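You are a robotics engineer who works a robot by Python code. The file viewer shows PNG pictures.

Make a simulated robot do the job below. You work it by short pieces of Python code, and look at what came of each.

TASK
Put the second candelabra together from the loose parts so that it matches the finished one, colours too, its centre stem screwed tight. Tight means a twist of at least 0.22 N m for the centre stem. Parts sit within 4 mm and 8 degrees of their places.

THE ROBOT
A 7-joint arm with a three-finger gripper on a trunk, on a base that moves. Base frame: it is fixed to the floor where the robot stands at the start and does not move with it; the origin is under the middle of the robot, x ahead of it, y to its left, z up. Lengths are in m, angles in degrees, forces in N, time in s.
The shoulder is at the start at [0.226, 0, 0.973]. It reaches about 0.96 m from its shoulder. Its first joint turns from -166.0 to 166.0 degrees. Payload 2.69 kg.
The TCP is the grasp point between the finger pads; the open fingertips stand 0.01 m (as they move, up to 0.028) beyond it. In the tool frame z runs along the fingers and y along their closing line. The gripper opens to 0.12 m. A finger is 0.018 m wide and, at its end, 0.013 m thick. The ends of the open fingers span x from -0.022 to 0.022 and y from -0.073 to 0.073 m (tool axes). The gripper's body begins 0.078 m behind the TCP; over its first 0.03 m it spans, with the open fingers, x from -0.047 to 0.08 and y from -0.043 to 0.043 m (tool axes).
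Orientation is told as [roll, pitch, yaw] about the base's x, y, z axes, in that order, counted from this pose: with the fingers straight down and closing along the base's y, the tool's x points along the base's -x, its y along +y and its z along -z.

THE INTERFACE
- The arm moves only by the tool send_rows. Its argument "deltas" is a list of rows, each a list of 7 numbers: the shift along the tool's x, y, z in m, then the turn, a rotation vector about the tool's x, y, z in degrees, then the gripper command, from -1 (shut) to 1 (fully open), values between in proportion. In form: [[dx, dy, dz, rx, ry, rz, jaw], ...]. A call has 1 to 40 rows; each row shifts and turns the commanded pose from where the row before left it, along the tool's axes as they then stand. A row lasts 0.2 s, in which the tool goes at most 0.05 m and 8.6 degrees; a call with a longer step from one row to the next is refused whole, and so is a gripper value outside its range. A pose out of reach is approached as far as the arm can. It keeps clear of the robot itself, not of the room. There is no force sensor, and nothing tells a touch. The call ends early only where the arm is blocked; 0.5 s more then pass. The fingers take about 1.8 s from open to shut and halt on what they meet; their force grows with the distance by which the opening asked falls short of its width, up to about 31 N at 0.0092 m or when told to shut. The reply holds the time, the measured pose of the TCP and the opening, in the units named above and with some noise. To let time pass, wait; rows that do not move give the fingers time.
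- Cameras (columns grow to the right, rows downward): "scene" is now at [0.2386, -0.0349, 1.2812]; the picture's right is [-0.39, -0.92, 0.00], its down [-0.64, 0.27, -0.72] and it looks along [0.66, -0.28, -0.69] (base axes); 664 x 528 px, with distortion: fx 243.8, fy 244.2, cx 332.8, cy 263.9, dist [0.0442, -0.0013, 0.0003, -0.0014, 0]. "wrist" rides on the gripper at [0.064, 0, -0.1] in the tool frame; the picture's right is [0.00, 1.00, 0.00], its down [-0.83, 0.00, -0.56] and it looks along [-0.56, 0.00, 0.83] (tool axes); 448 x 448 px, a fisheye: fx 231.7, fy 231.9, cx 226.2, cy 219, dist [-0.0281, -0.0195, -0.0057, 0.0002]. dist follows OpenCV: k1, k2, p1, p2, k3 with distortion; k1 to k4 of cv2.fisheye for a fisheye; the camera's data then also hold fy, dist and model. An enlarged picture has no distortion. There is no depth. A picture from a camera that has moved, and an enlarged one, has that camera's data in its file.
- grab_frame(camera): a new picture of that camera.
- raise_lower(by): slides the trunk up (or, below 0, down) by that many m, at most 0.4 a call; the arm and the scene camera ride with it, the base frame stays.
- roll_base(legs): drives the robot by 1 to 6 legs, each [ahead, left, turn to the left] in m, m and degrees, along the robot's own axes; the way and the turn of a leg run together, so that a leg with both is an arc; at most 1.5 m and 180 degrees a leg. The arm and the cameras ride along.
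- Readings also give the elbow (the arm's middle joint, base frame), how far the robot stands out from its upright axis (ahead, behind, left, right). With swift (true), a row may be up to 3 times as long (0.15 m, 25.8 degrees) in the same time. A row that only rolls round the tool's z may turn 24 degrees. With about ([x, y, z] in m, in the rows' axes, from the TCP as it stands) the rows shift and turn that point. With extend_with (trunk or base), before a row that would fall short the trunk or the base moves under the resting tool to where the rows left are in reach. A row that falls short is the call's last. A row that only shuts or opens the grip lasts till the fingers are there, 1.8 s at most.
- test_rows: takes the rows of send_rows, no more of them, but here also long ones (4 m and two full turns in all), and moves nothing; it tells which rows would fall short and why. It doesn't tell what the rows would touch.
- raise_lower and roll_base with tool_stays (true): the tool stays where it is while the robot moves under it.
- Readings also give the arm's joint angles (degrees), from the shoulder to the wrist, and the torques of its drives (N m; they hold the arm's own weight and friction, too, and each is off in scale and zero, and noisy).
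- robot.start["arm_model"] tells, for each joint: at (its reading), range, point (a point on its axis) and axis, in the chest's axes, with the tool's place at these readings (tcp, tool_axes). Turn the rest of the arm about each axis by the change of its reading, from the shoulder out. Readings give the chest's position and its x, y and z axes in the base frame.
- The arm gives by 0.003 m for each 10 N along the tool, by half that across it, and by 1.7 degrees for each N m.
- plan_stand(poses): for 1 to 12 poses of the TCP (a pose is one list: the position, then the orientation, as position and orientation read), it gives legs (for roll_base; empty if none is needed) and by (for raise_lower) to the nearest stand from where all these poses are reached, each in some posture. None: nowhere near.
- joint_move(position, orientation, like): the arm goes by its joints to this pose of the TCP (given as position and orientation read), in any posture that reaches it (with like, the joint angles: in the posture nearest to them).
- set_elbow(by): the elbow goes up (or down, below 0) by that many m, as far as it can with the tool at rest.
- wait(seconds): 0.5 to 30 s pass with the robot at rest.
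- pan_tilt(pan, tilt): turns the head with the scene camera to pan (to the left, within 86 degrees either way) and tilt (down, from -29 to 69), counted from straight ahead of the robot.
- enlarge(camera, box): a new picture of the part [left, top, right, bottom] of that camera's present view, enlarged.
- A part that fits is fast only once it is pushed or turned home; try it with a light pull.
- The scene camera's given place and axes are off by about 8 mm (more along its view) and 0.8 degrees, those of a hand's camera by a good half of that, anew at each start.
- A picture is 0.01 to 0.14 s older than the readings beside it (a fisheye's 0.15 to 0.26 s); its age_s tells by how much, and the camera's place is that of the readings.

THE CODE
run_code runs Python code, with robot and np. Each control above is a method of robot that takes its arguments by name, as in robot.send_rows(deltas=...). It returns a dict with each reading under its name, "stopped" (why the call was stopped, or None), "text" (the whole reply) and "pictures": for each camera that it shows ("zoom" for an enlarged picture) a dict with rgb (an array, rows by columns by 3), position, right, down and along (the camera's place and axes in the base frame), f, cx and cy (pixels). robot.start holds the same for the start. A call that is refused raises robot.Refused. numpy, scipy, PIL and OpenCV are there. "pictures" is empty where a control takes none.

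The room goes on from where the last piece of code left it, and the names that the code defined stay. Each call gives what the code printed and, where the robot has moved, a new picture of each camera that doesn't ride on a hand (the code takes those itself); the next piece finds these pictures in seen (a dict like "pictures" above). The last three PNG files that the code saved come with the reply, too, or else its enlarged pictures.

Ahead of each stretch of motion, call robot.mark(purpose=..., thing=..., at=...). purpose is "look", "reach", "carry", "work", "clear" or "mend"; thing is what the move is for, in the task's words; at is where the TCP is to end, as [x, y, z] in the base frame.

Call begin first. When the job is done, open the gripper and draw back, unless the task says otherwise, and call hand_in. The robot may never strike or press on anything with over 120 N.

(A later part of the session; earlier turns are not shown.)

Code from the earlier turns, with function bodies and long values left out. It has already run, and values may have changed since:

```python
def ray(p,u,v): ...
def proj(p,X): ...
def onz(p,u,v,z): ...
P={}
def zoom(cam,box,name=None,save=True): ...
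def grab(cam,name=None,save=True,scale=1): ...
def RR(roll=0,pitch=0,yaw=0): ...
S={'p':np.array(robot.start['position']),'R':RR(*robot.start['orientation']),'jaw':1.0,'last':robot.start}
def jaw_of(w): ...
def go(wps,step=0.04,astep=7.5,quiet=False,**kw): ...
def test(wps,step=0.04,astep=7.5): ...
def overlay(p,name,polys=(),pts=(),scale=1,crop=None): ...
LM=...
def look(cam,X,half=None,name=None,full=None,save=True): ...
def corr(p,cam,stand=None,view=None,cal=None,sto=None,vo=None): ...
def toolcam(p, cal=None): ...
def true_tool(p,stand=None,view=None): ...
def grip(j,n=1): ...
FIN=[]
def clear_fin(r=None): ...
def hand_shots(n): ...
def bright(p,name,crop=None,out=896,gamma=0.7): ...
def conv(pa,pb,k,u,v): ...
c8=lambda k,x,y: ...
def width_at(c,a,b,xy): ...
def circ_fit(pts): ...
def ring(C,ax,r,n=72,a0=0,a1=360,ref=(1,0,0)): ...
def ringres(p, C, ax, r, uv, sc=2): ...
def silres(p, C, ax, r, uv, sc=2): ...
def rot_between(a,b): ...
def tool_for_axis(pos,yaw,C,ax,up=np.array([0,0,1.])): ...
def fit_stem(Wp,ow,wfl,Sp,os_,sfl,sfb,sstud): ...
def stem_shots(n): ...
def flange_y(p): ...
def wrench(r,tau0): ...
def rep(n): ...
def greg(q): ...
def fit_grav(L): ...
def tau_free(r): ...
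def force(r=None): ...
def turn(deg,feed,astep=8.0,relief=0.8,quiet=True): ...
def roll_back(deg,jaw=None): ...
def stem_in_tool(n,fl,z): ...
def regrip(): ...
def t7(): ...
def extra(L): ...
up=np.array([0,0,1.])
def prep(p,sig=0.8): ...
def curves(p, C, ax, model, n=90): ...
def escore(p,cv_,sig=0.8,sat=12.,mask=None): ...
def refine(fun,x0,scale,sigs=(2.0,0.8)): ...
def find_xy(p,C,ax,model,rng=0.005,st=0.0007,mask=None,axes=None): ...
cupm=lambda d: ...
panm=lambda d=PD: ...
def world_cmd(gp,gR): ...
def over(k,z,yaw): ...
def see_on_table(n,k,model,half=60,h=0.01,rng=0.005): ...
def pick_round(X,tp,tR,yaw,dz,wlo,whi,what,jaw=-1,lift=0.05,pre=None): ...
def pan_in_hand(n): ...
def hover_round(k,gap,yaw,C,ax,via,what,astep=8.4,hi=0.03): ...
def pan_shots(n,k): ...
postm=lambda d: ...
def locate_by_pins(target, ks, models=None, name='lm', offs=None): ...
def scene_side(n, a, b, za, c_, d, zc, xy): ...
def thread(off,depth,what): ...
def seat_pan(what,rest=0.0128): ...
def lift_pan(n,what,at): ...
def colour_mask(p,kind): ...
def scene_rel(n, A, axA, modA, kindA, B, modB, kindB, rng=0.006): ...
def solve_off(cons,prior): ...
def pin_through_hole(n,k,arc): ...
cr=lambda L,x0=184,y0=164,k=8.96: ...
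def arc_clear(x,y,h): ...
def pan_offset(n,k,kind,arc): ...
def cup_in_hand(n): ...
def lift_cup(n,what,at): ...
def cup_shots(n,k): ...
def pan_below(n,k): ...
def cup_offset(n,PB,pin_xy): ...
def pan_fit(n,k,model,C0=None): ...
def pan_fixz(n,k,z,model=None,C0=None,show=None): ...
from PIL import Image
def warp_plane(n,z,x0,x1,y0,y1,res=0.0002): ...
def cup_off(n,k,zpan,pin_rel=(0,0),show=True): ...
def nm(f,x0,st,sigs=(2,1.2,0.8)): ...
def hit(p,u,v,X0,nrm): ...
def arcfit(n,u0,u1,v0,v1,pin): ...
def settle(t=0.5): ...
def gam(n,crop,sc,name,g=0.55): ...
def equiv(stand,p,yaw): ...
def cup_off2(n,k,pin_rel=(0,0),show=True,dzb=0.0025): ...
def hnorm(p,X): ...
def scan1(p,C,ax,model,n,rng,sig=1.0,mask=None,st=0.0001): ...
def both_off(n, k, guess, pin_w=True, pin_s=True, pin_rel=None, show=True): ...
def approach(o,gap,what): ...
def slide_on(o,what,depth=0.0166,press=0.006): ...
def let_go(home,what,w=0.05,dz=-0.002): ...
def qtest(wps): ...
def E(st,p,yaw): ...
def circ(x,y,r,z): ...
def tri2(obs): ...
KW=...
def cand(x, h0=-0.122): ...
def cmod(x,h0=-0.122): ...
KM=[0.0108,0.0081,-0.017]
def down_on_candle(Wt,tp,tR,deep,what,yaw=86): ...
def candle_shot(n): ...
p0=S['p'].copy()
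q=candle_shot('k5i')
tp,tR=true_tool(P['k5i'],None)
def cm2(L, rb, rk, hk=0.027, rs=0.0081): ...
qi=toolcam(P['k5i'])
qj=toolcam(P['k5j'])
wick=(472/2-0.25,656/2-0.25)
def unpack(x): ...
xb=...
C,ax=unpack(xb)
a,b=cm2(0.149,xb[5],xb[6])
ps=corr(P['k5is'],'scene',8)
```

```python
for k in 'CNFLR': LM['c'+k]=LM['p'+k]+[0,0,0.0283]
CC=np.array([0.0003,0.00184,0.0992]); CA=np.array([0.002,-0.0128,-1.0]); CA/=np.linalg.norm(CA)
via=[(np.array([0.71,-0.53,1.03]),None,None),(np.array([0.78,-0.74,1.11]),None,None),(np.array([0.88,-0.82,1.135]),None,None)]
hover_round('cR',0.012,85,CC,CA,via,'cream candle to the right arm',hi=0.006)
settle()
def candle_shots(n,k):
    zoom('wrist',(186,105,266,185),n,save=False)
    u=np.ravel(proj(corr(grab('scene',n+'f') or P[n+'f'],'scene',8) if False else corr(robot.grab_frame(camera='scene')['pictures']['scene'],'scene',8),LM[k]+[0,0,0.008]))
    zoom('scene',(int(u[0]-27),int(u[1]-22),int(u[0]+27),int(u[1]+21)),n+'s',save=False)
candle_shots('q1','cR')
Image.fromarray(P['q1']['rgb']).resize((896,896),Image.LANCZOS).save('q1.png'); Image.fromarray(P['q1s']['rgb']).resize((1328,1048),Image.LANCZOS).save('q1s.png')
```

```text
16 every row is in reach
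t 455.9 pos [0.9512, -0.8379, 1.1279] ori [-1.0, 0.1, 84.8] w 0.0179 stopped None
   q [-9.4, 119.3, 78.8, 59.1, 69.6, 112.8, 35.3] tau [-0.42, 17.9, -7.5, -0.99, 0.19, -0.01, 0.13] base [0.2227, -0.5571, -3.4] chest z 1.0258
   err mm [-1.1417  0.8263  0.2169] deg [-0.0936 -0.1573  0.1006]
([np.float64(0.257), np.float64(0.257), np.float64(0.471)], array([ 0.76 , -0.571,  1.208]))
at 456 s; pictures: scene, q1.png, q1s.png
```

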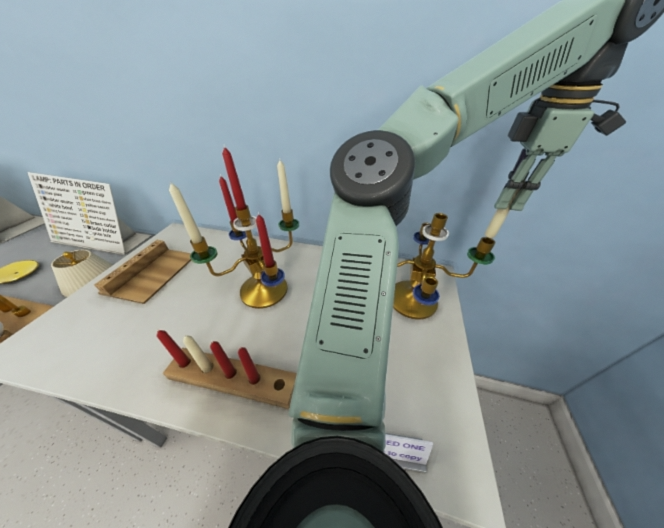

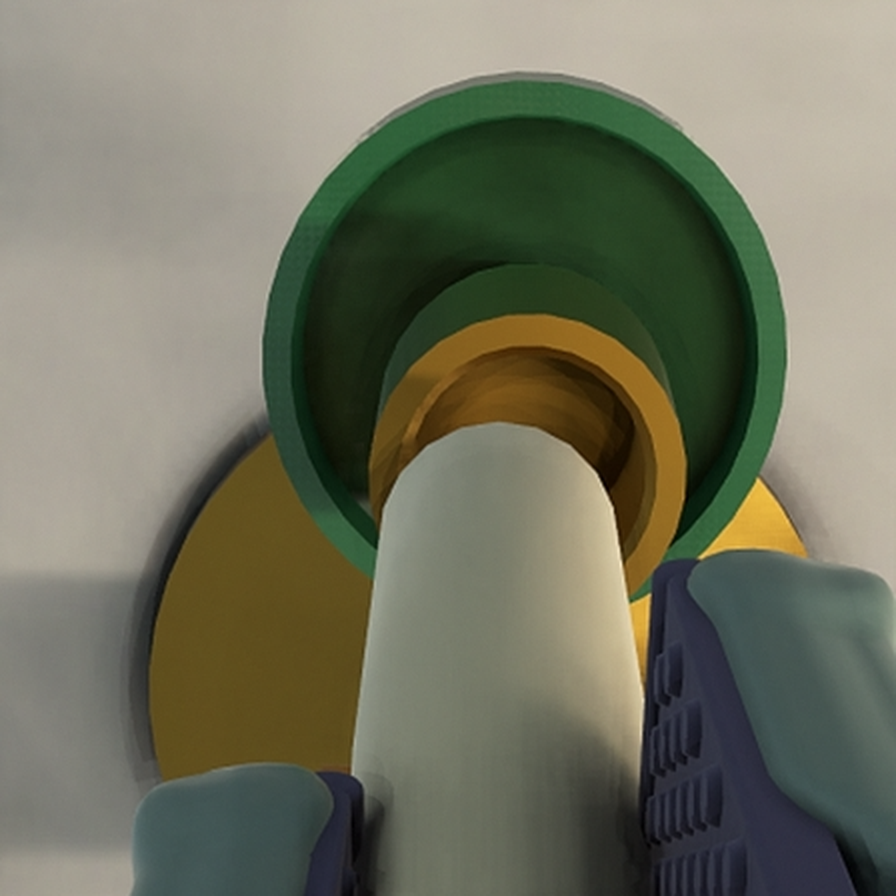

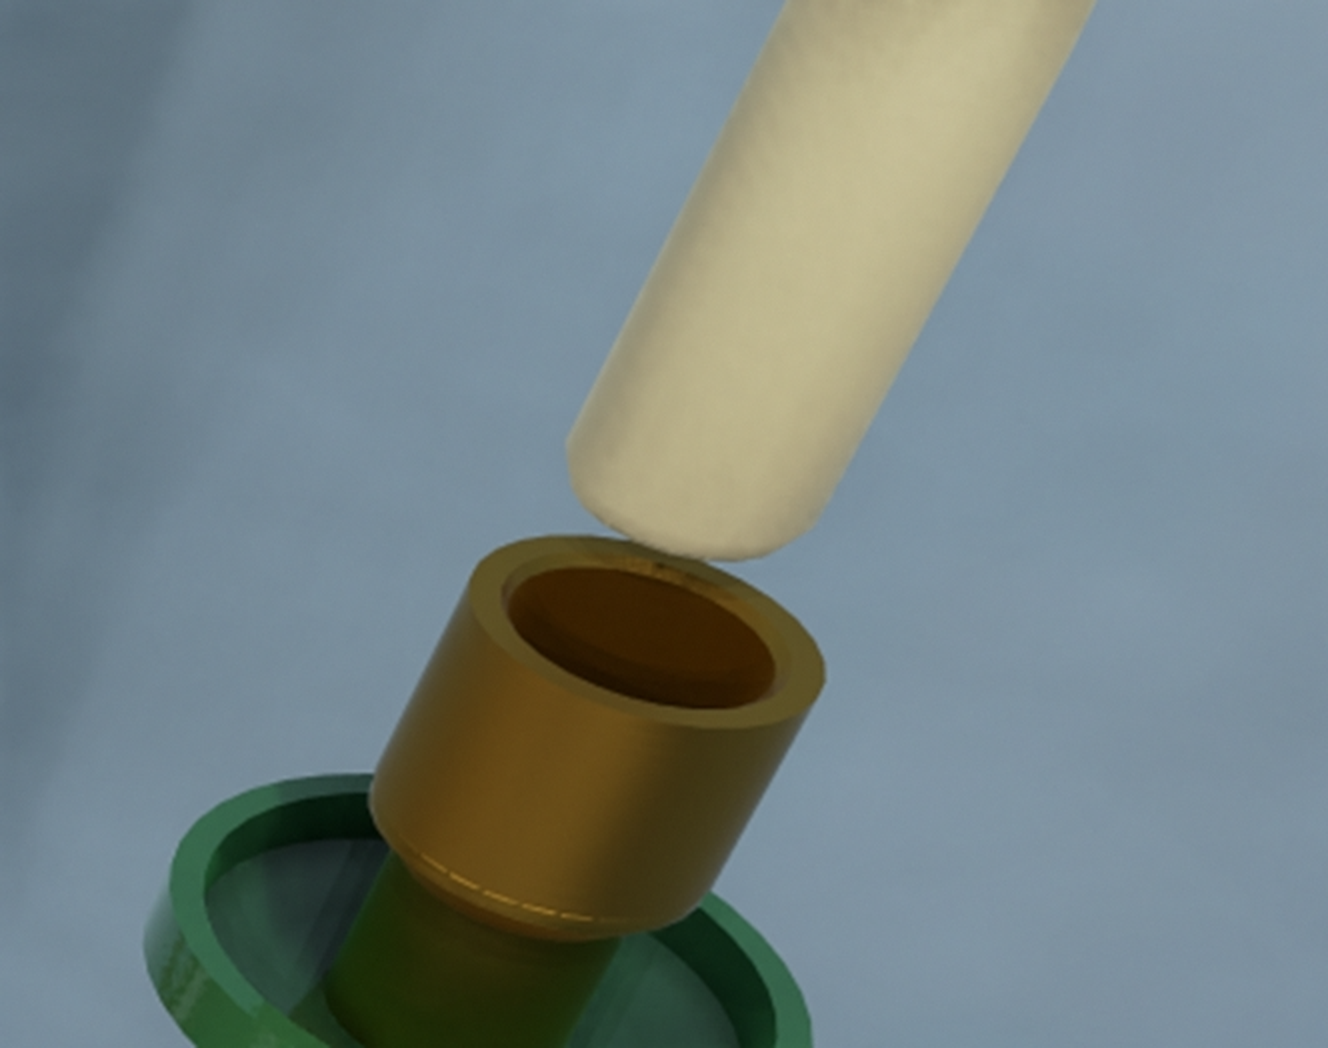

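```python
cup_top_w=[('ring',0,0.0147,'full'),('ring',0,0.012,'full')]
cup_top_s=[('ring',0,0.0147,'full'),('ring',0,0.012,'full'),('sil',-0.021,0,0.0147,0.0147)]
def cfoot(h1=0.03,h0=0.001): return [('sil',h0,h1,0.0105,0.0105),('ring',0.001,0.0105,'front')]
def perp(p,X):
    d=X-np.array(p['position']); d/=np.linalg.norm(d); n=hnorm(p,X); return n,np.cross(d,n)*np.sign(np.cross(d,n)@np.array(p['down']))
def fit2(p,C,ax,model,rng,st=0.0005,mask=None):
    n,m=perp(p,C)
    C,s=find_xy(p,C,ax,model,rng=rng,st=st,axes=(n,m),mask=mask)
    x,s=nm(lambda x,sig:-escore(p,curves(p,C+x[0]*n+x[1]*m,ax,model),sig=sig,mask=mask),[0,0],[.0002,.0002],(1.2,0.8))
    return C+x[0]*n+x[1]*m,s
def candle_off(n,k,scene=True,rng=0.006):
    tp,tR=true_tool(P[n],None); cb=tp+tR@CC; ax=tR@CA
    pw=corr(P[n],'wrist',None)
    Bw,s1=fit2(pw,cb,ax,cfoot(),0.0015,0.0003)
    Tw,s2=fit2(pw,LM[k].copy(),up,cup_top_w,rng)
    nw,mw=perp(pw,Tw)
    # along-view scaling is common: compare both at their own depths
    rows=[nw,mw]; b=[(Bw-Tw)@nw,(Bw-Tw)@mw]; w=[1/0.0002,1/0.0004]
    rows.append(up); b.append((Bw-Tw)[2]); w.append(1/0.002)
    ov=curves(pw,Bw,ax,cfoot())+curves(pw,Tw,up,cup_top_w)
    overlay(pw,n,ov,scale=2)
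    msg=''
    if scene:
        ps=corr(P[n+'s'],'scene',8)
        Ts,s3=fit2(ps,LM[k].copy(),up,cup_top_s,rng)
        Bs,s4=fit2(ps,Ts+(Bw-Tw),ax,cfoot(0.035),0.004,0.0004)
        ns,ms=perp(ps,Ts)
        def f(x,sig):
            a=ax+x[2]*ns; a/=np.linalg.norm(a)
            return -escore(ps,curves(ps,Bs+x[0]*ns+x[1]*ms,a,cfoot(0.035)),sig=sig)
        x,s4=nm(f,[0,0,0],[.0002,.0002,.004],(1.2,0.8)); a=ax+x[2]*ns; a/=np.linalg.norm(a); Bs=Bs+x[0]*ns+x[1]*ms
        rows+=[ns,ms]; b+=[(Bs-Ts)@ns,(Bs-Ts)@ms]; w+=[1/0.0002,1/0.0004]
        overlay(ps,n+'s',curves(ps,Bs,a,cfoot(0.035))+curves(ps,Ts,up,cup_top_s),scale=2)
        msg='scene scores %.2f %.2f, lean to the right by scene %.2f deg'%(s3,s4,np.degrees(a@ns))
    A=np.array(rows)*np.array(w)[:,None]; o=np.linalg.lstsq(A,np.array(b)*w,rcond=None)[0]
    print('wrist alone',np.round((Bw-Tw)*1000,2),'scores',round(s1,2),round(s2,2),'foot vs model',np.round((Bw-cb)*1000,2),msg)
    print('offset mm',np.round(o*1000,2),'res',np.round((np.array(rows)@o-b)*1000,2),'tilt',np.round(np.degrees(ax[:2]),2))
    return o
o=candle_off('q1','cR')
```

```text
wrist alone [ 2.81  1.63 12.16] scores 0.85 0.52 foot vs model [ 0.   -0.43 -0.13] scene scores 0.58 0.43, lean to the right by scene -0.08 deg
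offset mm [ 2.78  1.1  13.47] res [-0.02 -0.16  1.32 -0.04  0.01] tilt [-0.16 -0.11]
at 456 s; pictures: q1.png, q1s.png
```

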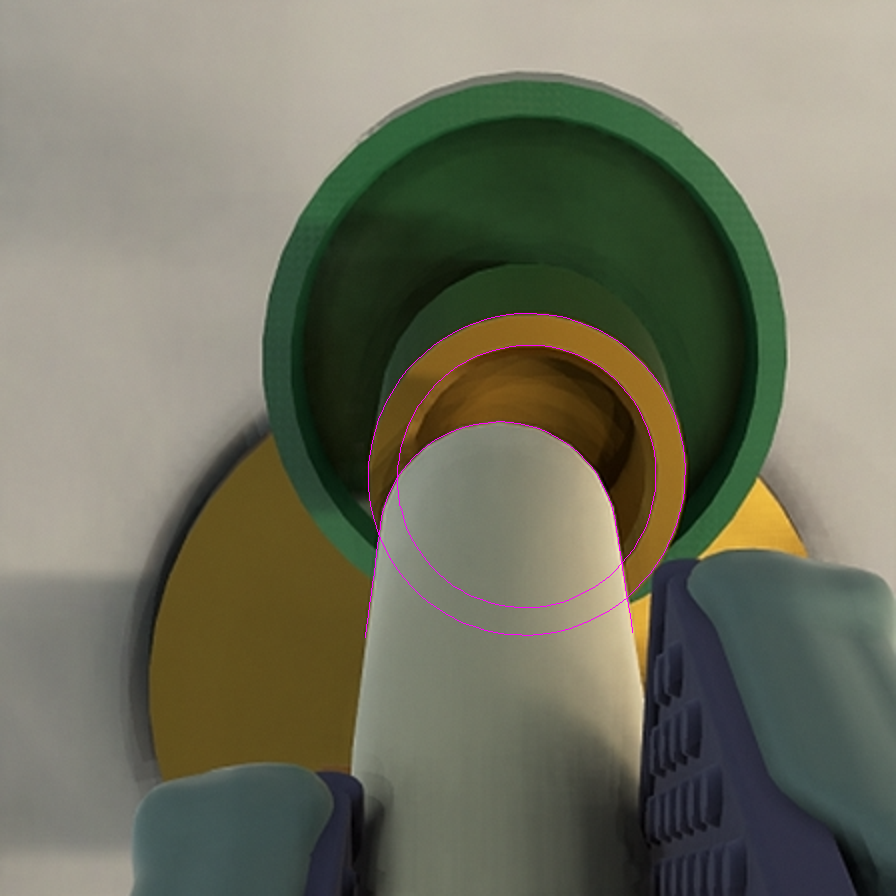

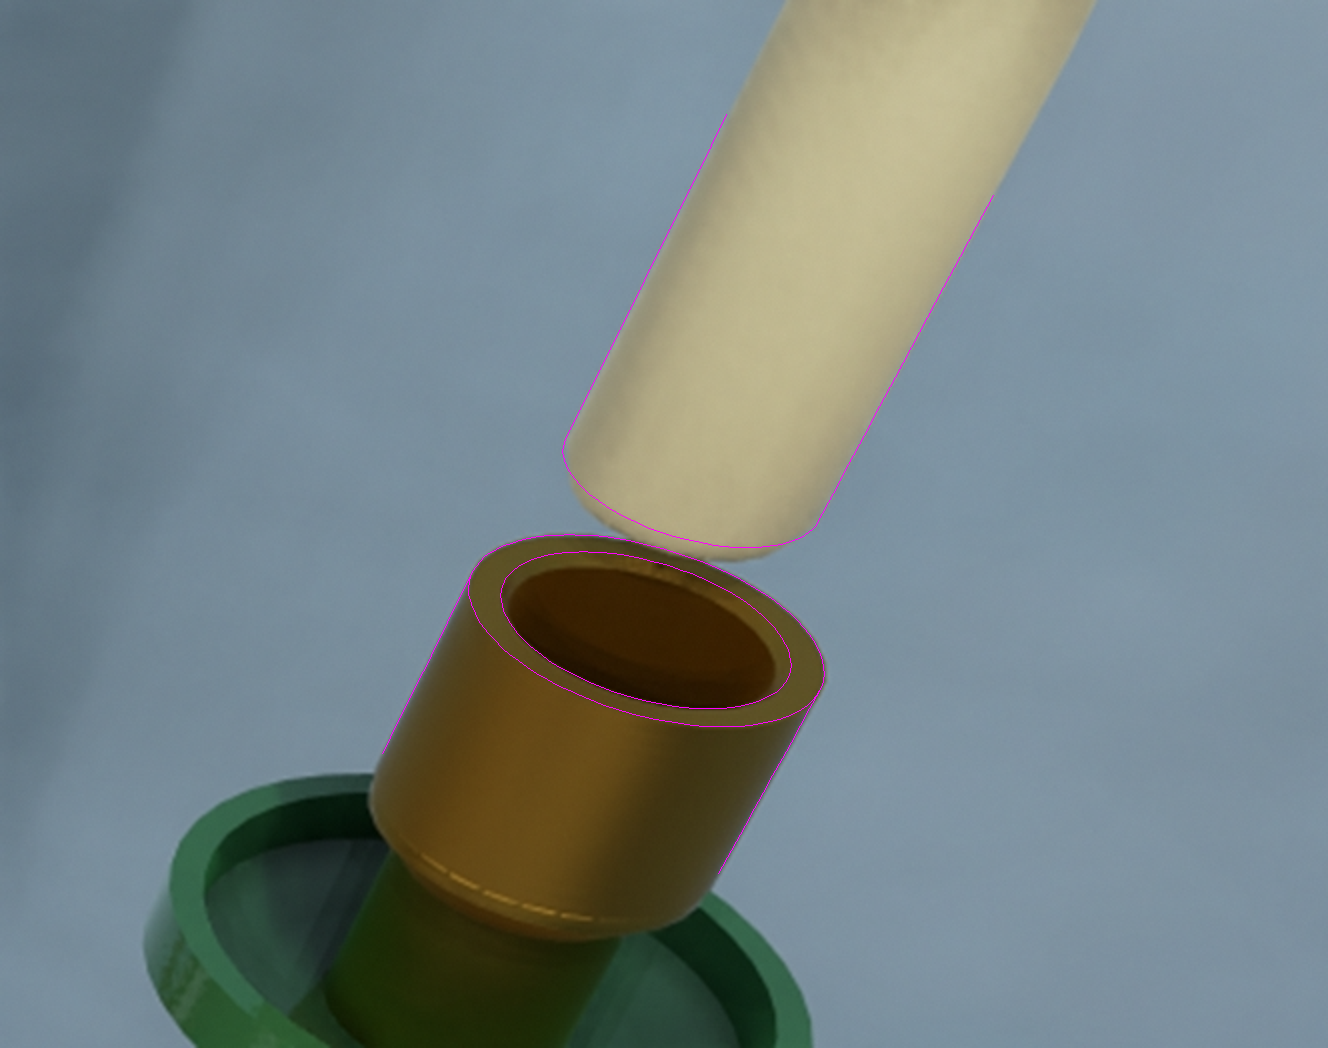

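```python
approach(o,0.0045,'cream candle to the right arm')
candle_shots('q2','cR')
o=candle_off('q2','cR')
```

```text
wrist alone [0.29 0.53 4.54] scores 0.86 0.51 foot vs model [ 0.01 -0.43 -0.13] scene scores 0.48 0.54, lean to the right by scene 1.77 deg
offset mm [0.37 1.07 3.68] res [ 0.04  0.28 -0.87  0.08  0.05] tilt [-0.23 -0.14]
at 458 s; pictures: scene, q2.png, q2s.png
```

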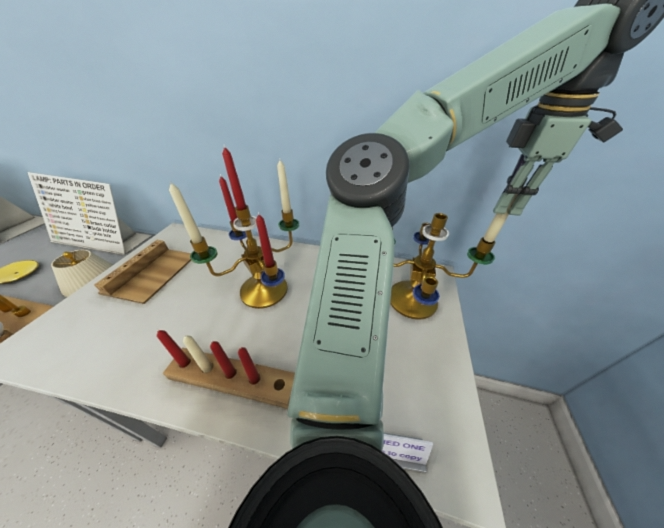

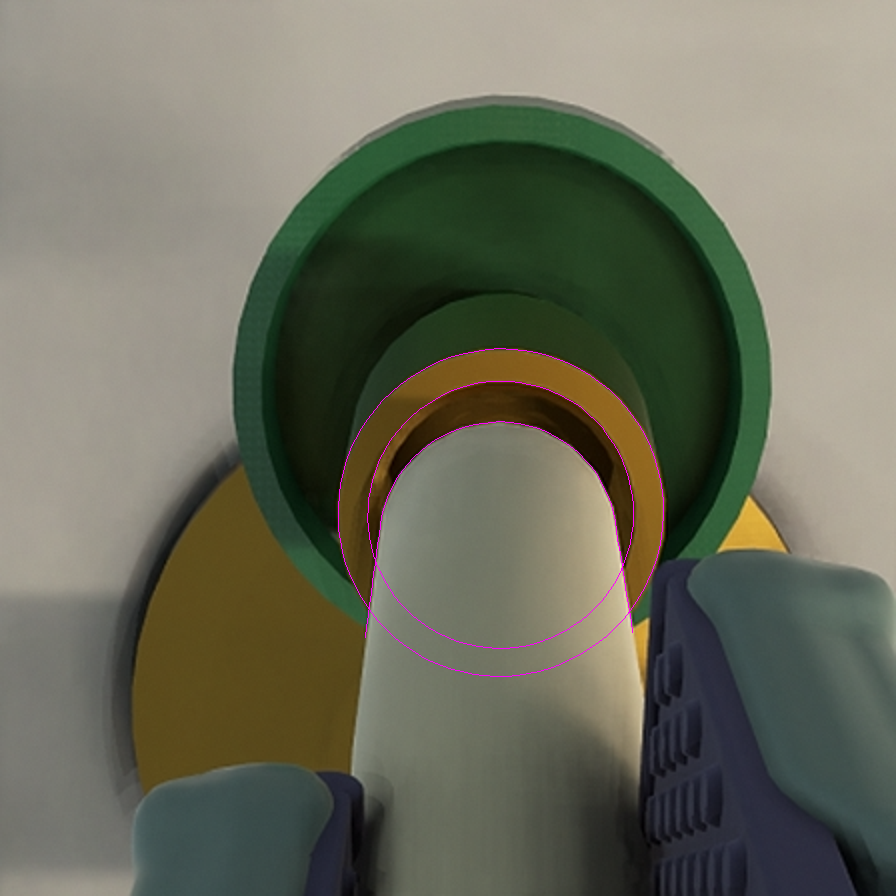

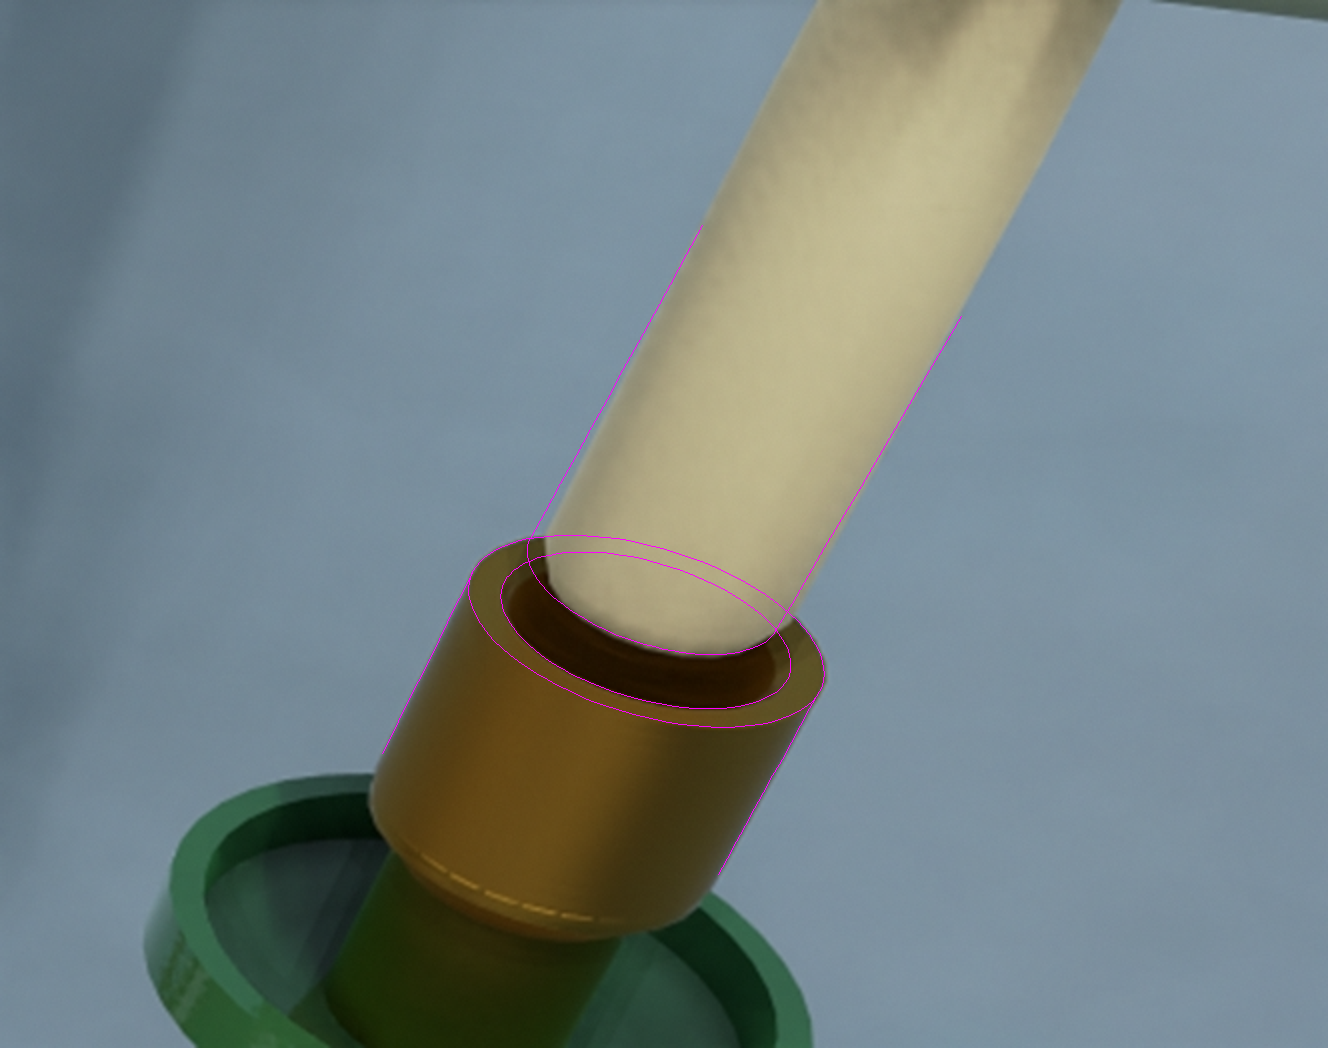

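```python
def cfoot_s(hb=-0.0018,rb=0.009,r=0.0105): return [('sil',0.002,0.035,r,r),('ring',hb,rb,(-60,60))]
for n in ('q1s','q2s'):
    ps=corr(P[n],'scene',8); Ts,_=fit2(ps,LM['cR'].copy(),up,cup_top_s,0.006); ns,ms=perp(ps,Ts)
    B0=Ts+(np.array([0.0028,0.0011,0.0135]) if n=='q1s' else np.array([0.0003,0.0002,0.005]))
    f=lambda x,sig:-escore(ps,curves(ps,B0+x[0]*ns,up,cfoot_s(x[1],x[2],x[3])),sig=sig)
    x,s=nm(f,[0,-0.0018,0.009,0.0105],[.0002,.0003,.0003,.0001]); print(n,np.round(x*1000,2),s)
def candle_off(n,k,scene=True,rng=0.006):
    tp,tR=true_tool(P[n],None); cb=tp+tR@CC; ax=tR@CA
    pw=corr(P[n],'wrist',None)
    Bw,s1=fit2(pw,cb,ax,cfoot(),0.0015,0.0003)
    Tw,s2=fit2(pw,LM[k].copy(),up,cup_top_w,rng)
    nw,mw=perp(pw,Tw)
    rows=[nw,mw,up]; b=[(Bw-Tw)@nw,(Bw-Tw)@mw,(Bw-Tw)[2]]; w=[1/0.0002,1/0.0004,1/0.002]
    overlay(pw,n,curves(pw,Bw,ax,cfoot())+curves(pw,Tw,up,cup_top_w),scale=2)
    msg=''
    if scene:
        ps=corr(P[n+'s'],'scene',8)
        Ts,s3=fit2(ps,LM[k].copy(),up,cup_top_s,rng)
        Bs,s4=fit2(ps,Ts+(Bw-Tw),ax,cfoot_s(),0.004,0.0004)
        ns,ms=perp(ps,Ts)
        def f(x,sig):
            a=ax+x[2]*ns; a/=np.linalg.norm(a)
            return -escore(ps,curves(ps,Bs+x[0]*ns+x[1]*ms,a,cfoot_s()),sig=sig)
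        x,s4=nm(f,[0,0,0],[.0002,.0002,.004],(1.2,0.8)); a=ax+x[2]*ns; a/=np.linalg.norm(a); Bs=Bs+x[0]*ns+x[1]*ms
        rows+=[ns,ms]; b+=[(Bs-Ts)@ns,(Bs-Ts)@ms]; w+=[1/0.0002,1/0.0004]
        overlay(ps,n+'s',curves(ps,Bs,a,cfoot_s())+curves(ps,Ts,up,cup_top_s),scale=2)
        msg='scene scores %.2f %.2f, lean to the right by scene %.2f deg'%(s3,s4,np.degrees(a@ns))
    A=np.array(rows)*np.array(w)[:,None]; o=np.linalg.lstsq(A,np.array(b)*w,rcond=None)[0]
    print('wrist alone',np.round((Bw-Tw)*1000,2),'scores',round(s1,2),round(s2,2),'foot vs model',np.round((Bw-cb)*1000,2),msg)
    print('offset mm',np.round(o*1000,2),'res',np.round((np.array(rows)@o-b)*1000,2),'tilt',np.round(np.degrees(ax[:2]),2))
    return o
o=candle_off('q2','cR')
```

```text
q1s [ 0.01 -6.56  0.11 10.44] 0.6647505760192871
q2s [-0.06 -1.72  8.94 10.46] 0.6808421611785889
wrist alone [0.29 0.53 4.54] scores 0.86 0.51 foot vs model [ 0.01 -0.43 -0.13] scene scores 0.48 0.68, lean to the right by scene -0.03 deg
offset mm [0.27 0.29 5.16] res [-0.   -0.05  0.62 -0.01  0.01] tilt [-0.23 -0.14]
at 458 s; pictures: q2.png, q2s.png
```

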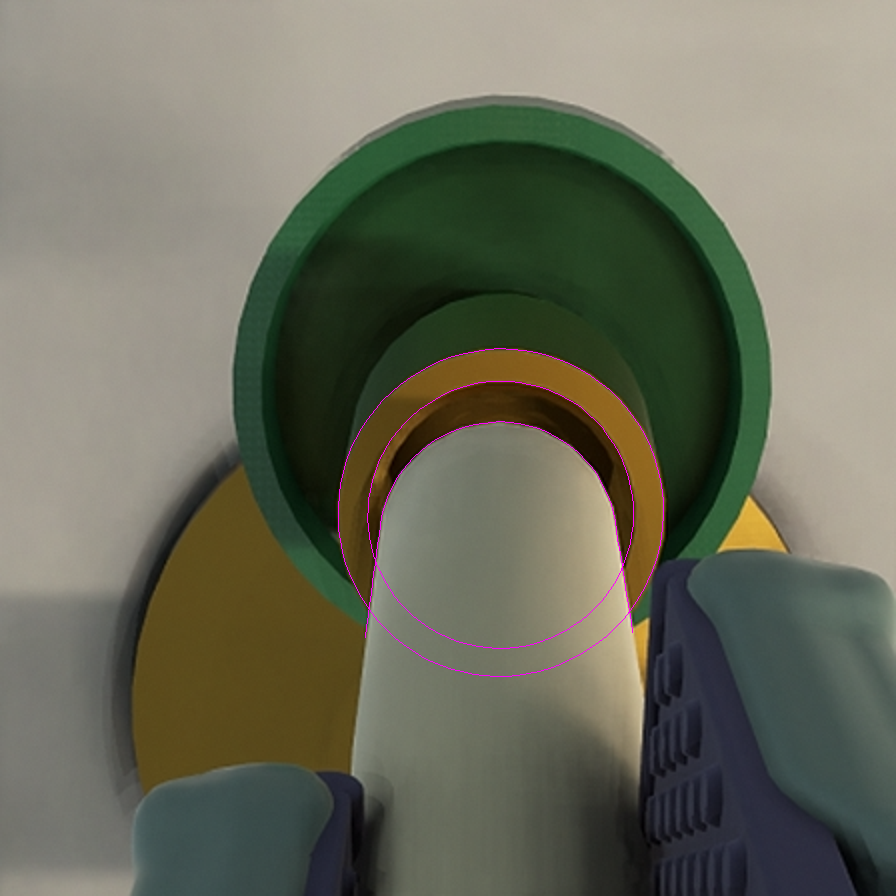

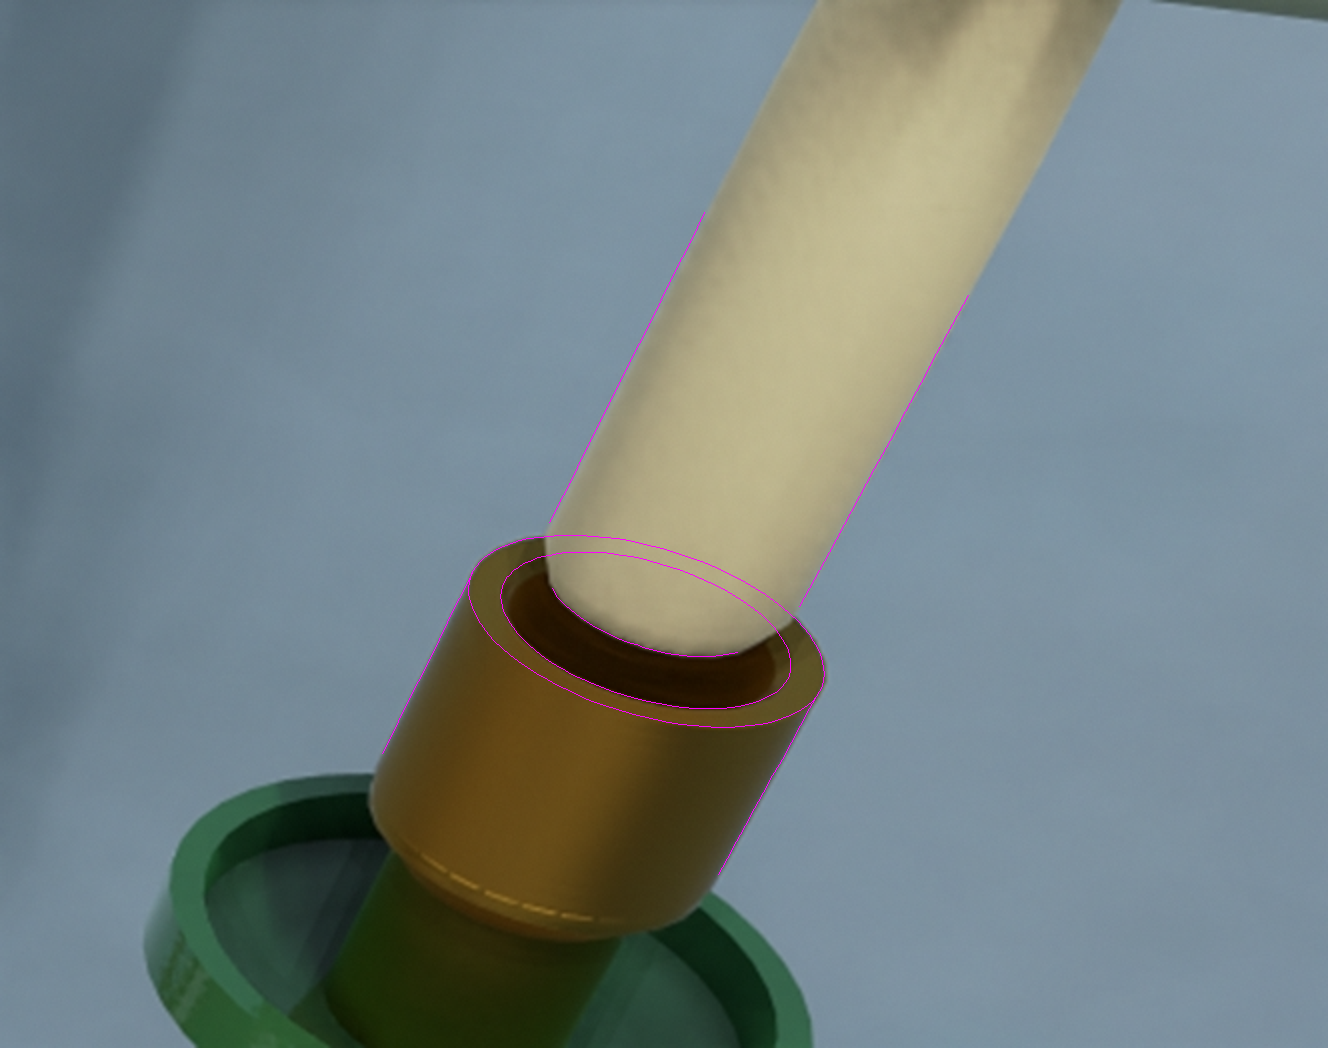

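```python
p0=S['p'].copy(); zr0=S['last']['position'][2]
mouth=p0-o+[0,0,0.0018]   # commanded pose with the candle's foot level with the mouth
zm=zr0-o[2]+0.0018
robot.mark(purpose='carry',thing='cream candle into the right cup',at=list(map(float,mouth-[0,0,0.021])))
go([(mouth+[0,0,0.001],None,None),(mouth-[0,0,0.012],None,None,0.004)],quiet=True)
f=force(); print('cmd 12: depth',round((zm-S['last']['position'][2])*1000,1),np.round(f,1))
if f[2]>-4:
    robot.mark(purpose='work',thing='press the cream candle home in the right cup',at=list(map(float,mouth-[0,0,0.021])))
    go([(mouth-[0,0,0.025],None,None,0.004)],quiet=True)
    f=force(); print('cmd 25: depth',round((zm-S['last']['position'][2])*1000,1),np.round(f,1))
# seated height on the finished one
pf=corr(P['fin4'],'scene',8)
for nm_,wk,ct,zt in (('near low',(343,224),(377,377),0.9654),('left high',(93,136),(168,307),1.0146),('right high',(407,65),(427,221),1.0146),('centre',(246,29),(295,211),1.0582)):
    T=onz(pf,*ct,zt); T,s=fit2(pf,T,up,[('ring',0,0.0147,'front'),('ring',-0.0228,0.0147,'front'),('sil',-0.021,0,0.0147,0.0147)],0.005)
    o_,d_=ray(pf,*wk); nh=np.cross(up,hnorm(pf,T)); Wk=o_+d_*((T-o_)@nh)/(d_@nh)
    print(nm_,np.round(T,4),round(s,2),'wick above cup top',round((Wk-T)[2]*1000,1),'side',round((Wk-T)@hnorm(pf,T)*1000,1))
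```

```text
cmd 12: depth 13.2 [ 0.  -0.4 -0.7]
cmd 25: depth 22.4 [-0.1  0.5 -5.4]
near low [ 0.8491 -0.3628  0.967 ] 0.74 wick above cup top 130.8 side 0.6
left high [ 0.8472 -0.2092  1.0158] 0.67 wick above cup top 130.7 side 0.6
right high [ 1.0031 -0.363   1.0162] 0.66 wick above cup top 131.5 side 0.9
centre [ 0.927  -0.2845  1.0595] 0.67 wick above cup top 131.4 side 0.4
at 460 s; pictures: scene
```

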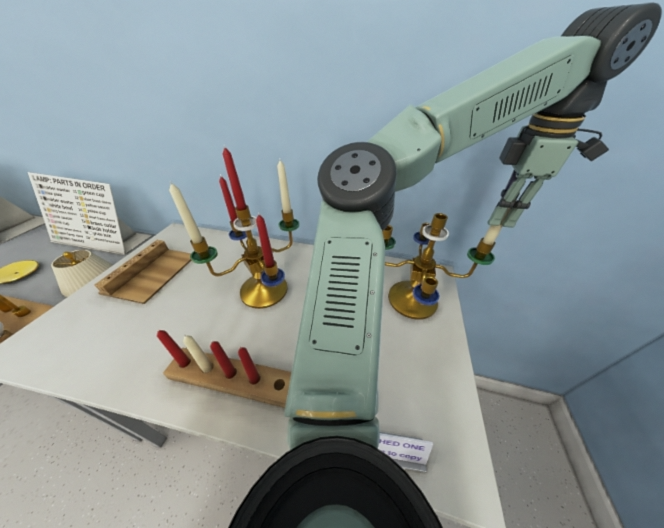

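```python
FIN[:]=[np.array([0.927,-0.2845,1.191]),np.array([1.005,-0.207,1.098]),np.array([0.8472,-0.2092,1.147]),np.array([1.0031,-0.363,1.147]),np.array([0.8491,-0.3628,1.098])]
go([(mouth-[0,0,0.030],None,None,0.004)],quiet=True)
f=force(); print('cmd 30: depth',round((zm-S['last']['position'][2])*1000,1),np.round(f,1))
look('scene',LM['cR'],26,'q3s')
robot.mark(purpose='work',thing='light pull on the cream candle',at=list(map(float,mouth-[0,0,0.018])))
go([(mouth-[0,0,0.018],None,None,0.006)],quiet=True)
f=force(); print('cmd 18: depth',round((zm-S['last']['position'][2])*1000,1),np.round(f,1))
look('scene',LM['cR'],26,'q4s')
```

```text
cmd 30: depth 23.9 [ -1.2   0.5 -13.3]
cmd 18: depth 18.3 [ 0.5 -0.2 -0.1]
at 461 s; pictures: scene, q3s.png, q4s.png
```

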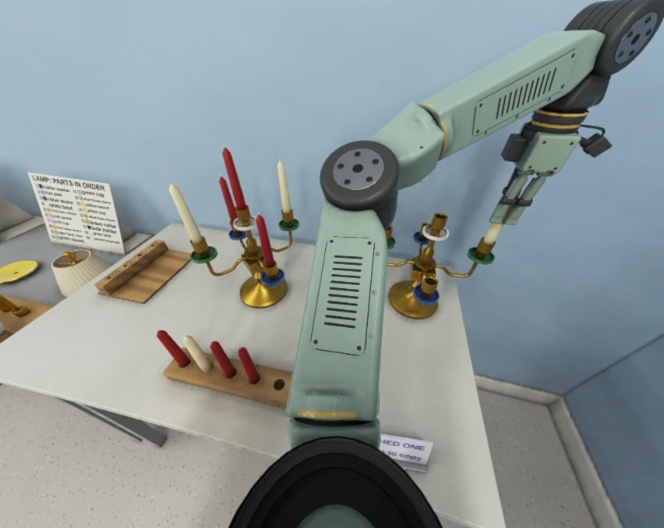

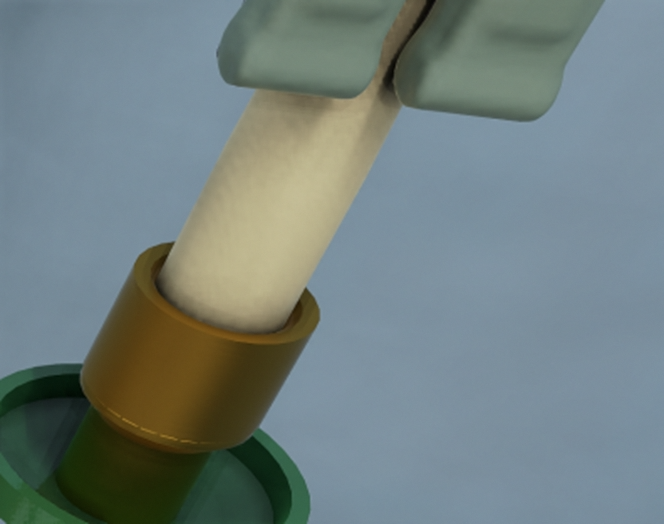

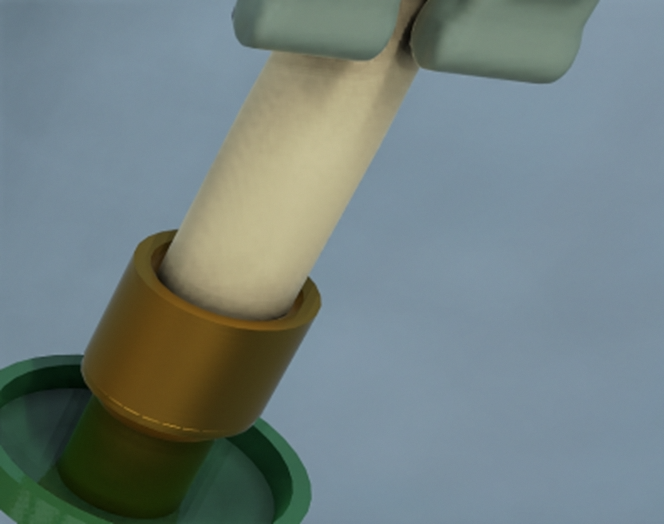

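```python
home=mouth-[0,0,0.0225]
let_go(home,'cream candle in the right cup',w=0.055,dz=-0.0015)
p0=S['p'].copy(); ex=-RR(0,0,85)[:,0]
def candle_hover(k):
    Kh=np.r_[KW[k][:2]+[-0.0012,-0.0006],0.98]
    return [(Kh+[0.025,-0.05,0.045],RR(0,0,86),jaw_of(0.05)),(Kh+[0.004,-0.004,0.015],None,None),(Kh,None,None)]
wp=[(p0+ex*0.02+[0,0,0.022],RR(0,0,85),None,0.015),(p0+ex*0.05+[0,0,0.036],None,None,0.02),(np.array([0.86,-0.72,1.115]),None,None)]+candle_hover(4)
t=test(wp+[(np.r_[KW[4][:2],0.878],None,None),(np.r_[KW[4][:2],0.94],None,None),(np.array([0.75,-0.5,1.06]),None,None)])
def see_candle(n,k):
    u=np.ravel(proj(corr(robot.grab_frame(camera='wrist')['pictures']['wrist'],'wrist',None),KW[k]-[0,0,0.05]))
    zoom('wrist',(int(u[0]-60),int(u[1]-60),int(u[0]+60),int(u[1]+60)),n,save=False)
    pz=corr(P[n],'wrist',None)
    mod=[('sil',-0.10,-0.017,0.0103,0.0082),('ring',-0.017,0.0082,'full'),('ring',-0.006,0.002,'full')]
    Wt,s=find_xy(pz,KW[k]+[-0.0012,-0.0006,0],up,mod,rng=0.005,st=0.0004)
    x,s=nm(lambda x,sig:-escore(pz,curves(pz,Wt+[x[0],x[1],0],up,mod),sig=sig),[0,0],[.0002,.0002],(1.2,0.8)); Wt=Wt+[x[0],x[1],0]
    overlay(pz,n,curves(pz,Wt,up,mod+[('ring',0,0.0006,'full')]),scale=2)
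    tp,tR=true_tool(P[n],None); print('candle',Wt,round(s,2),'vs map',np.round((Wt-KW[k])*1000,1),'in tool',np.round(tR.T@(Wt-tp)*1000,1))
    return Wt,tp,tR
if 'every row' in (t['text'] if isinstance(t,dict) else t):
    go(wp[:2],quiet=True) if False else None
    robot.mark(purpose='reach',thing='red candle for the far arm',at=list(map(float,np.r_[KW[4][:2],0.881])))
    go(wp); settle(); print(clear_fin())
    zoom('scene',(440,130,580,275),'new5',save=True)
    Wt,tp,tR=see_candle('k4z',4)
```

```text
before release [ 0.   0.1 -4.2]
t 462.7 pos [0.9503, -0.8399, 1.0922] ori [-1.0, 0.1, 84.8] w 0.0546 stopped None
   q [-12.3, 116.6, 78.8, 66.1, 69.7, 109.3, 32.2] tau [-0.19, 18.27, -8.08, -1.28, 0.25, 0.04, 0.16] base [0.2227, -0.5571, -3.4] chest z 1.0259
29 every row is in reach
t 466.9 pos [0.6601, -0.3725, 0.9772] ori [0.1, 0.4, 85.7] w 0.0503 stopped None
   q [-117.5, 104.0, 60.3, 133.6, 58.6, 100.4, 68.3] tau [0.06, 10.63, -7.45, -2.6, 0.21, 0.13, 0.1] base [0.2227, -0.5571, -3.4] chest z 1.0266
   err mm [-0.9168 -1.1503 -2.8   ] deg [-0.3917  0.1287 -0.3003]
([np.float64(0.449), np.float64(0.221), np.float64(0.189)], array([ 0.332, -0.244,  1.131]))
candle [ 0.6623 -0.3687  0.9357] 0.39 vs map [0.1 2.1 0. ] in tool [-3.5 -1.6 41.3]
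at 467 s; pictures: scene, new5.png, k4z.png
```

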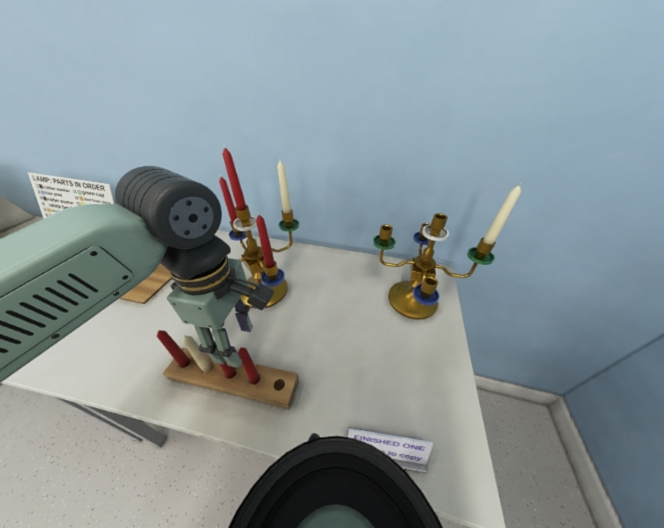

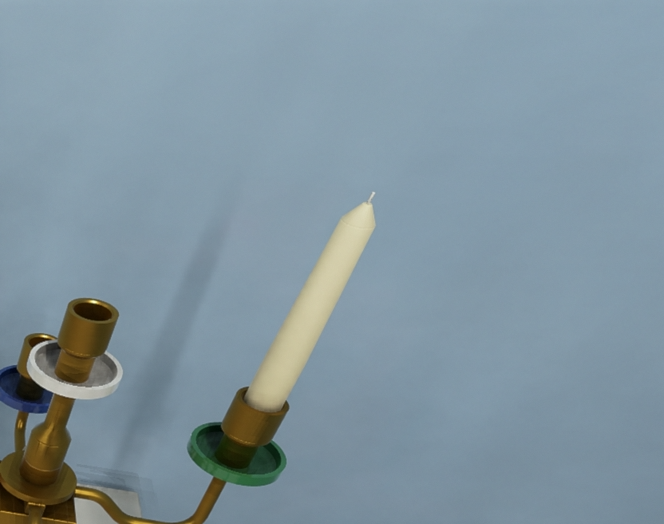

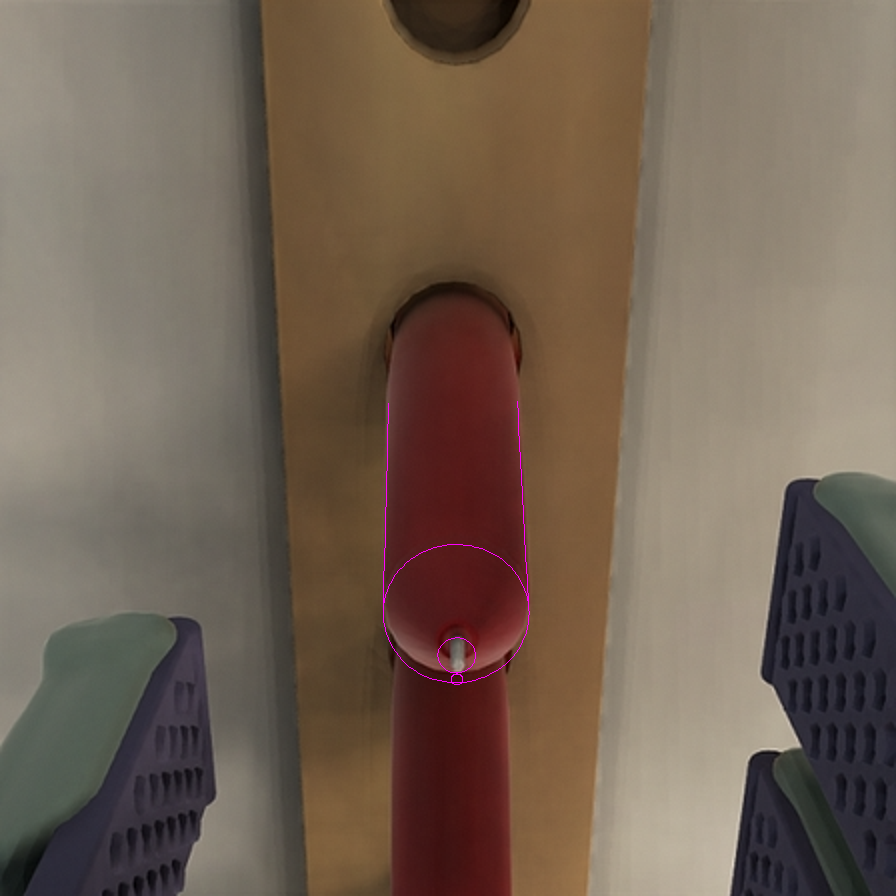

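```python
def wick_height(n,k,wk):
    pf=corr(P[n],'scene',8)
    T,s=fit2(pf,LM[k].copy(),up,[('ring',0,0.0147,'front'),('ring',-0.0228,0.0147,'front'),('sil',-0.021,0,0.0147,0.0147)],0.005)
    o_,d_=ray(pf,*wk); nh=np.cross(up,hnorm(pf,T)); Wk=o_+d_*((T-o_)@nh)/(d_@nh)
    print(k,np.round(T,4),round(s,2),'wick above cup top',round((Wk-T)[2]*1000,1),'side',round((Wk-T)@hnorm(pf,T)*1000,1))
wick_height('new5','cR',(374,192))
pz=corr(P['k4z'],'wrist',None); Wt=onz(pz,458/2-0.25,667/2-0.25,0.9357); print(Wt,tR.T@(Wt-tp)*1000)
down_on_candle(Wt,tp,tR,0.055,'red candle for the far arm')
def wick_in_hand(n):
    q=candle_shot(n)
    overlay(q,n,curves(q,np.array([0,0.0006,-0.055]),np.array([0,0,-1.0]),cmod(KM)+[('ring',0,0.0006,'full')]),scale=2)
wick_in_hand('k4g')
```

```text
cR [ 0.9509 -0.84    1.0133] 0.6 wick above cup top 132.7 side 1.2
[ 0.6621 -0.37    0.9357] [-2.1631 -1.4992 41.2776]
[0.6623, -0.3681, 0.8822] [-0.2, -0.4, 85.7] [-0.1  0.  -0.3]
at 469 s; pictures: scene, k4g.png
```

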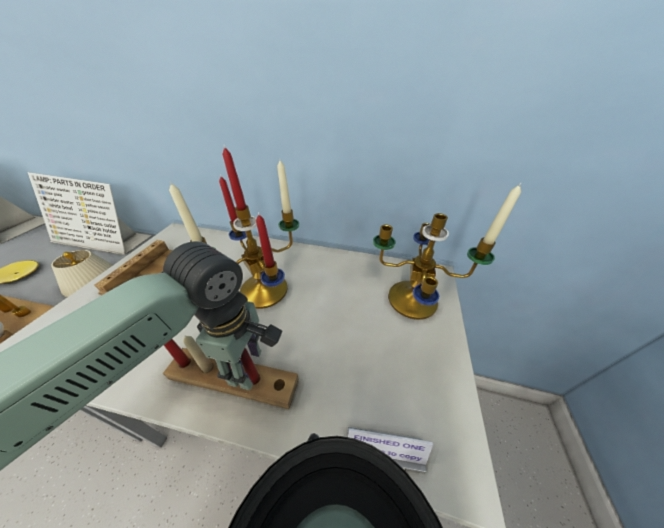

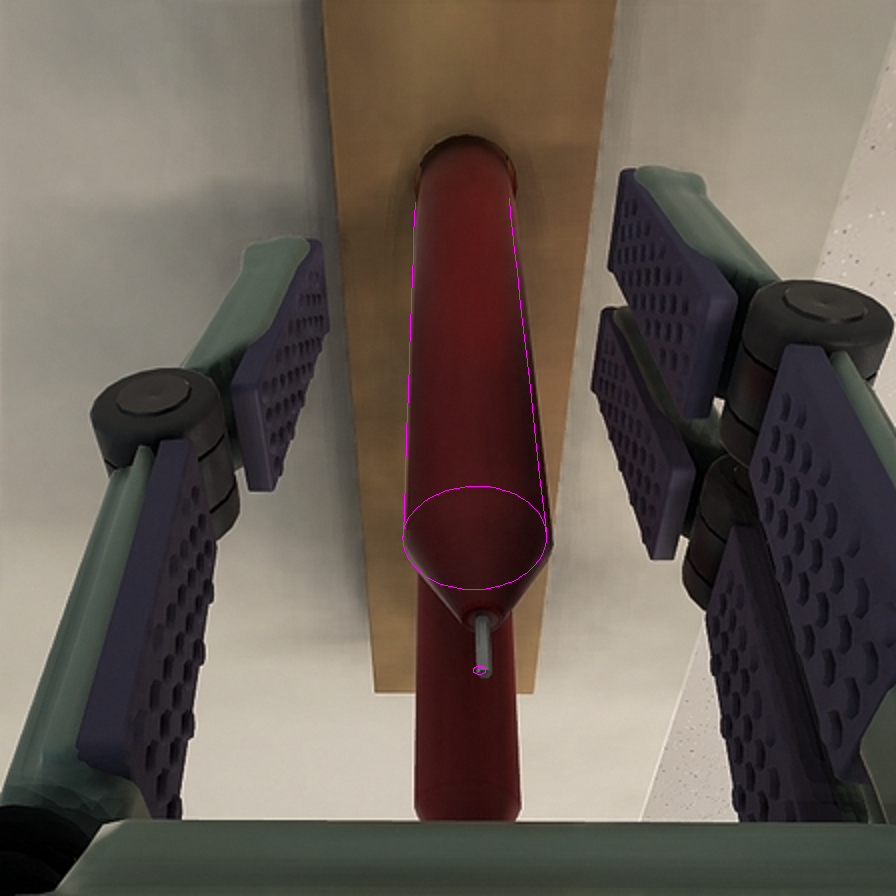

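```python
for n,c in (('fn3',np.array([0.5839,-0.7756,0.780])),('sD',np.array([0.6321,-0.5227,0.780]))):
    p=corr(P[n],'scene',8)
    T,s=fit2(p,c+[0,0,0.0448],up,cup_top_w,0.003)
    ds=np.arange(0.015,0.030,0.0002)
    sc=[escore(p,curves(p,T,up,[('ring',-d,0.0111,(140,220))]),sig=1.0) for d in ds]
    print(n,round(s,2),'socket depth',ds[np.argmax(sc)],round(max(sc),2))
    overlay(p,n+'o',curves(p,T,up,cup_top_w+[('ring',-ds[np.argmax(sc)],0.0111,(120,240)),('ring',-0.001,0.0111,'full')]),scale=2)
grip(-1); settle(); print(S['last']['width'],np.round(force(),1))
wick_in_hand('k4h')
```

```text
fn3 0.64 socket depth 0.01940000000000001 0.38
sD 0.63 socket depth 0.020600000000000014 0.41
t 470.3 pos [0.6623, -0.3681, 0.8822] ori [-0.2, -0.4, 85.7] w 0.0182 stopped None
   q [-117.8, 97.6, 74.3, 140.6, 73.4, 93.9, 66.6] tau [-0.22, 10.26, -7.39, -0.96, 0.25, 0.09, 0.16] base [0.2227, -0.5571, -3.4] chest z 1.0265
0.0182 [-0.  -0.1  0. ]
at 471 s; pictures: scene, fn3o.png, sDo.png, k4h.png
```

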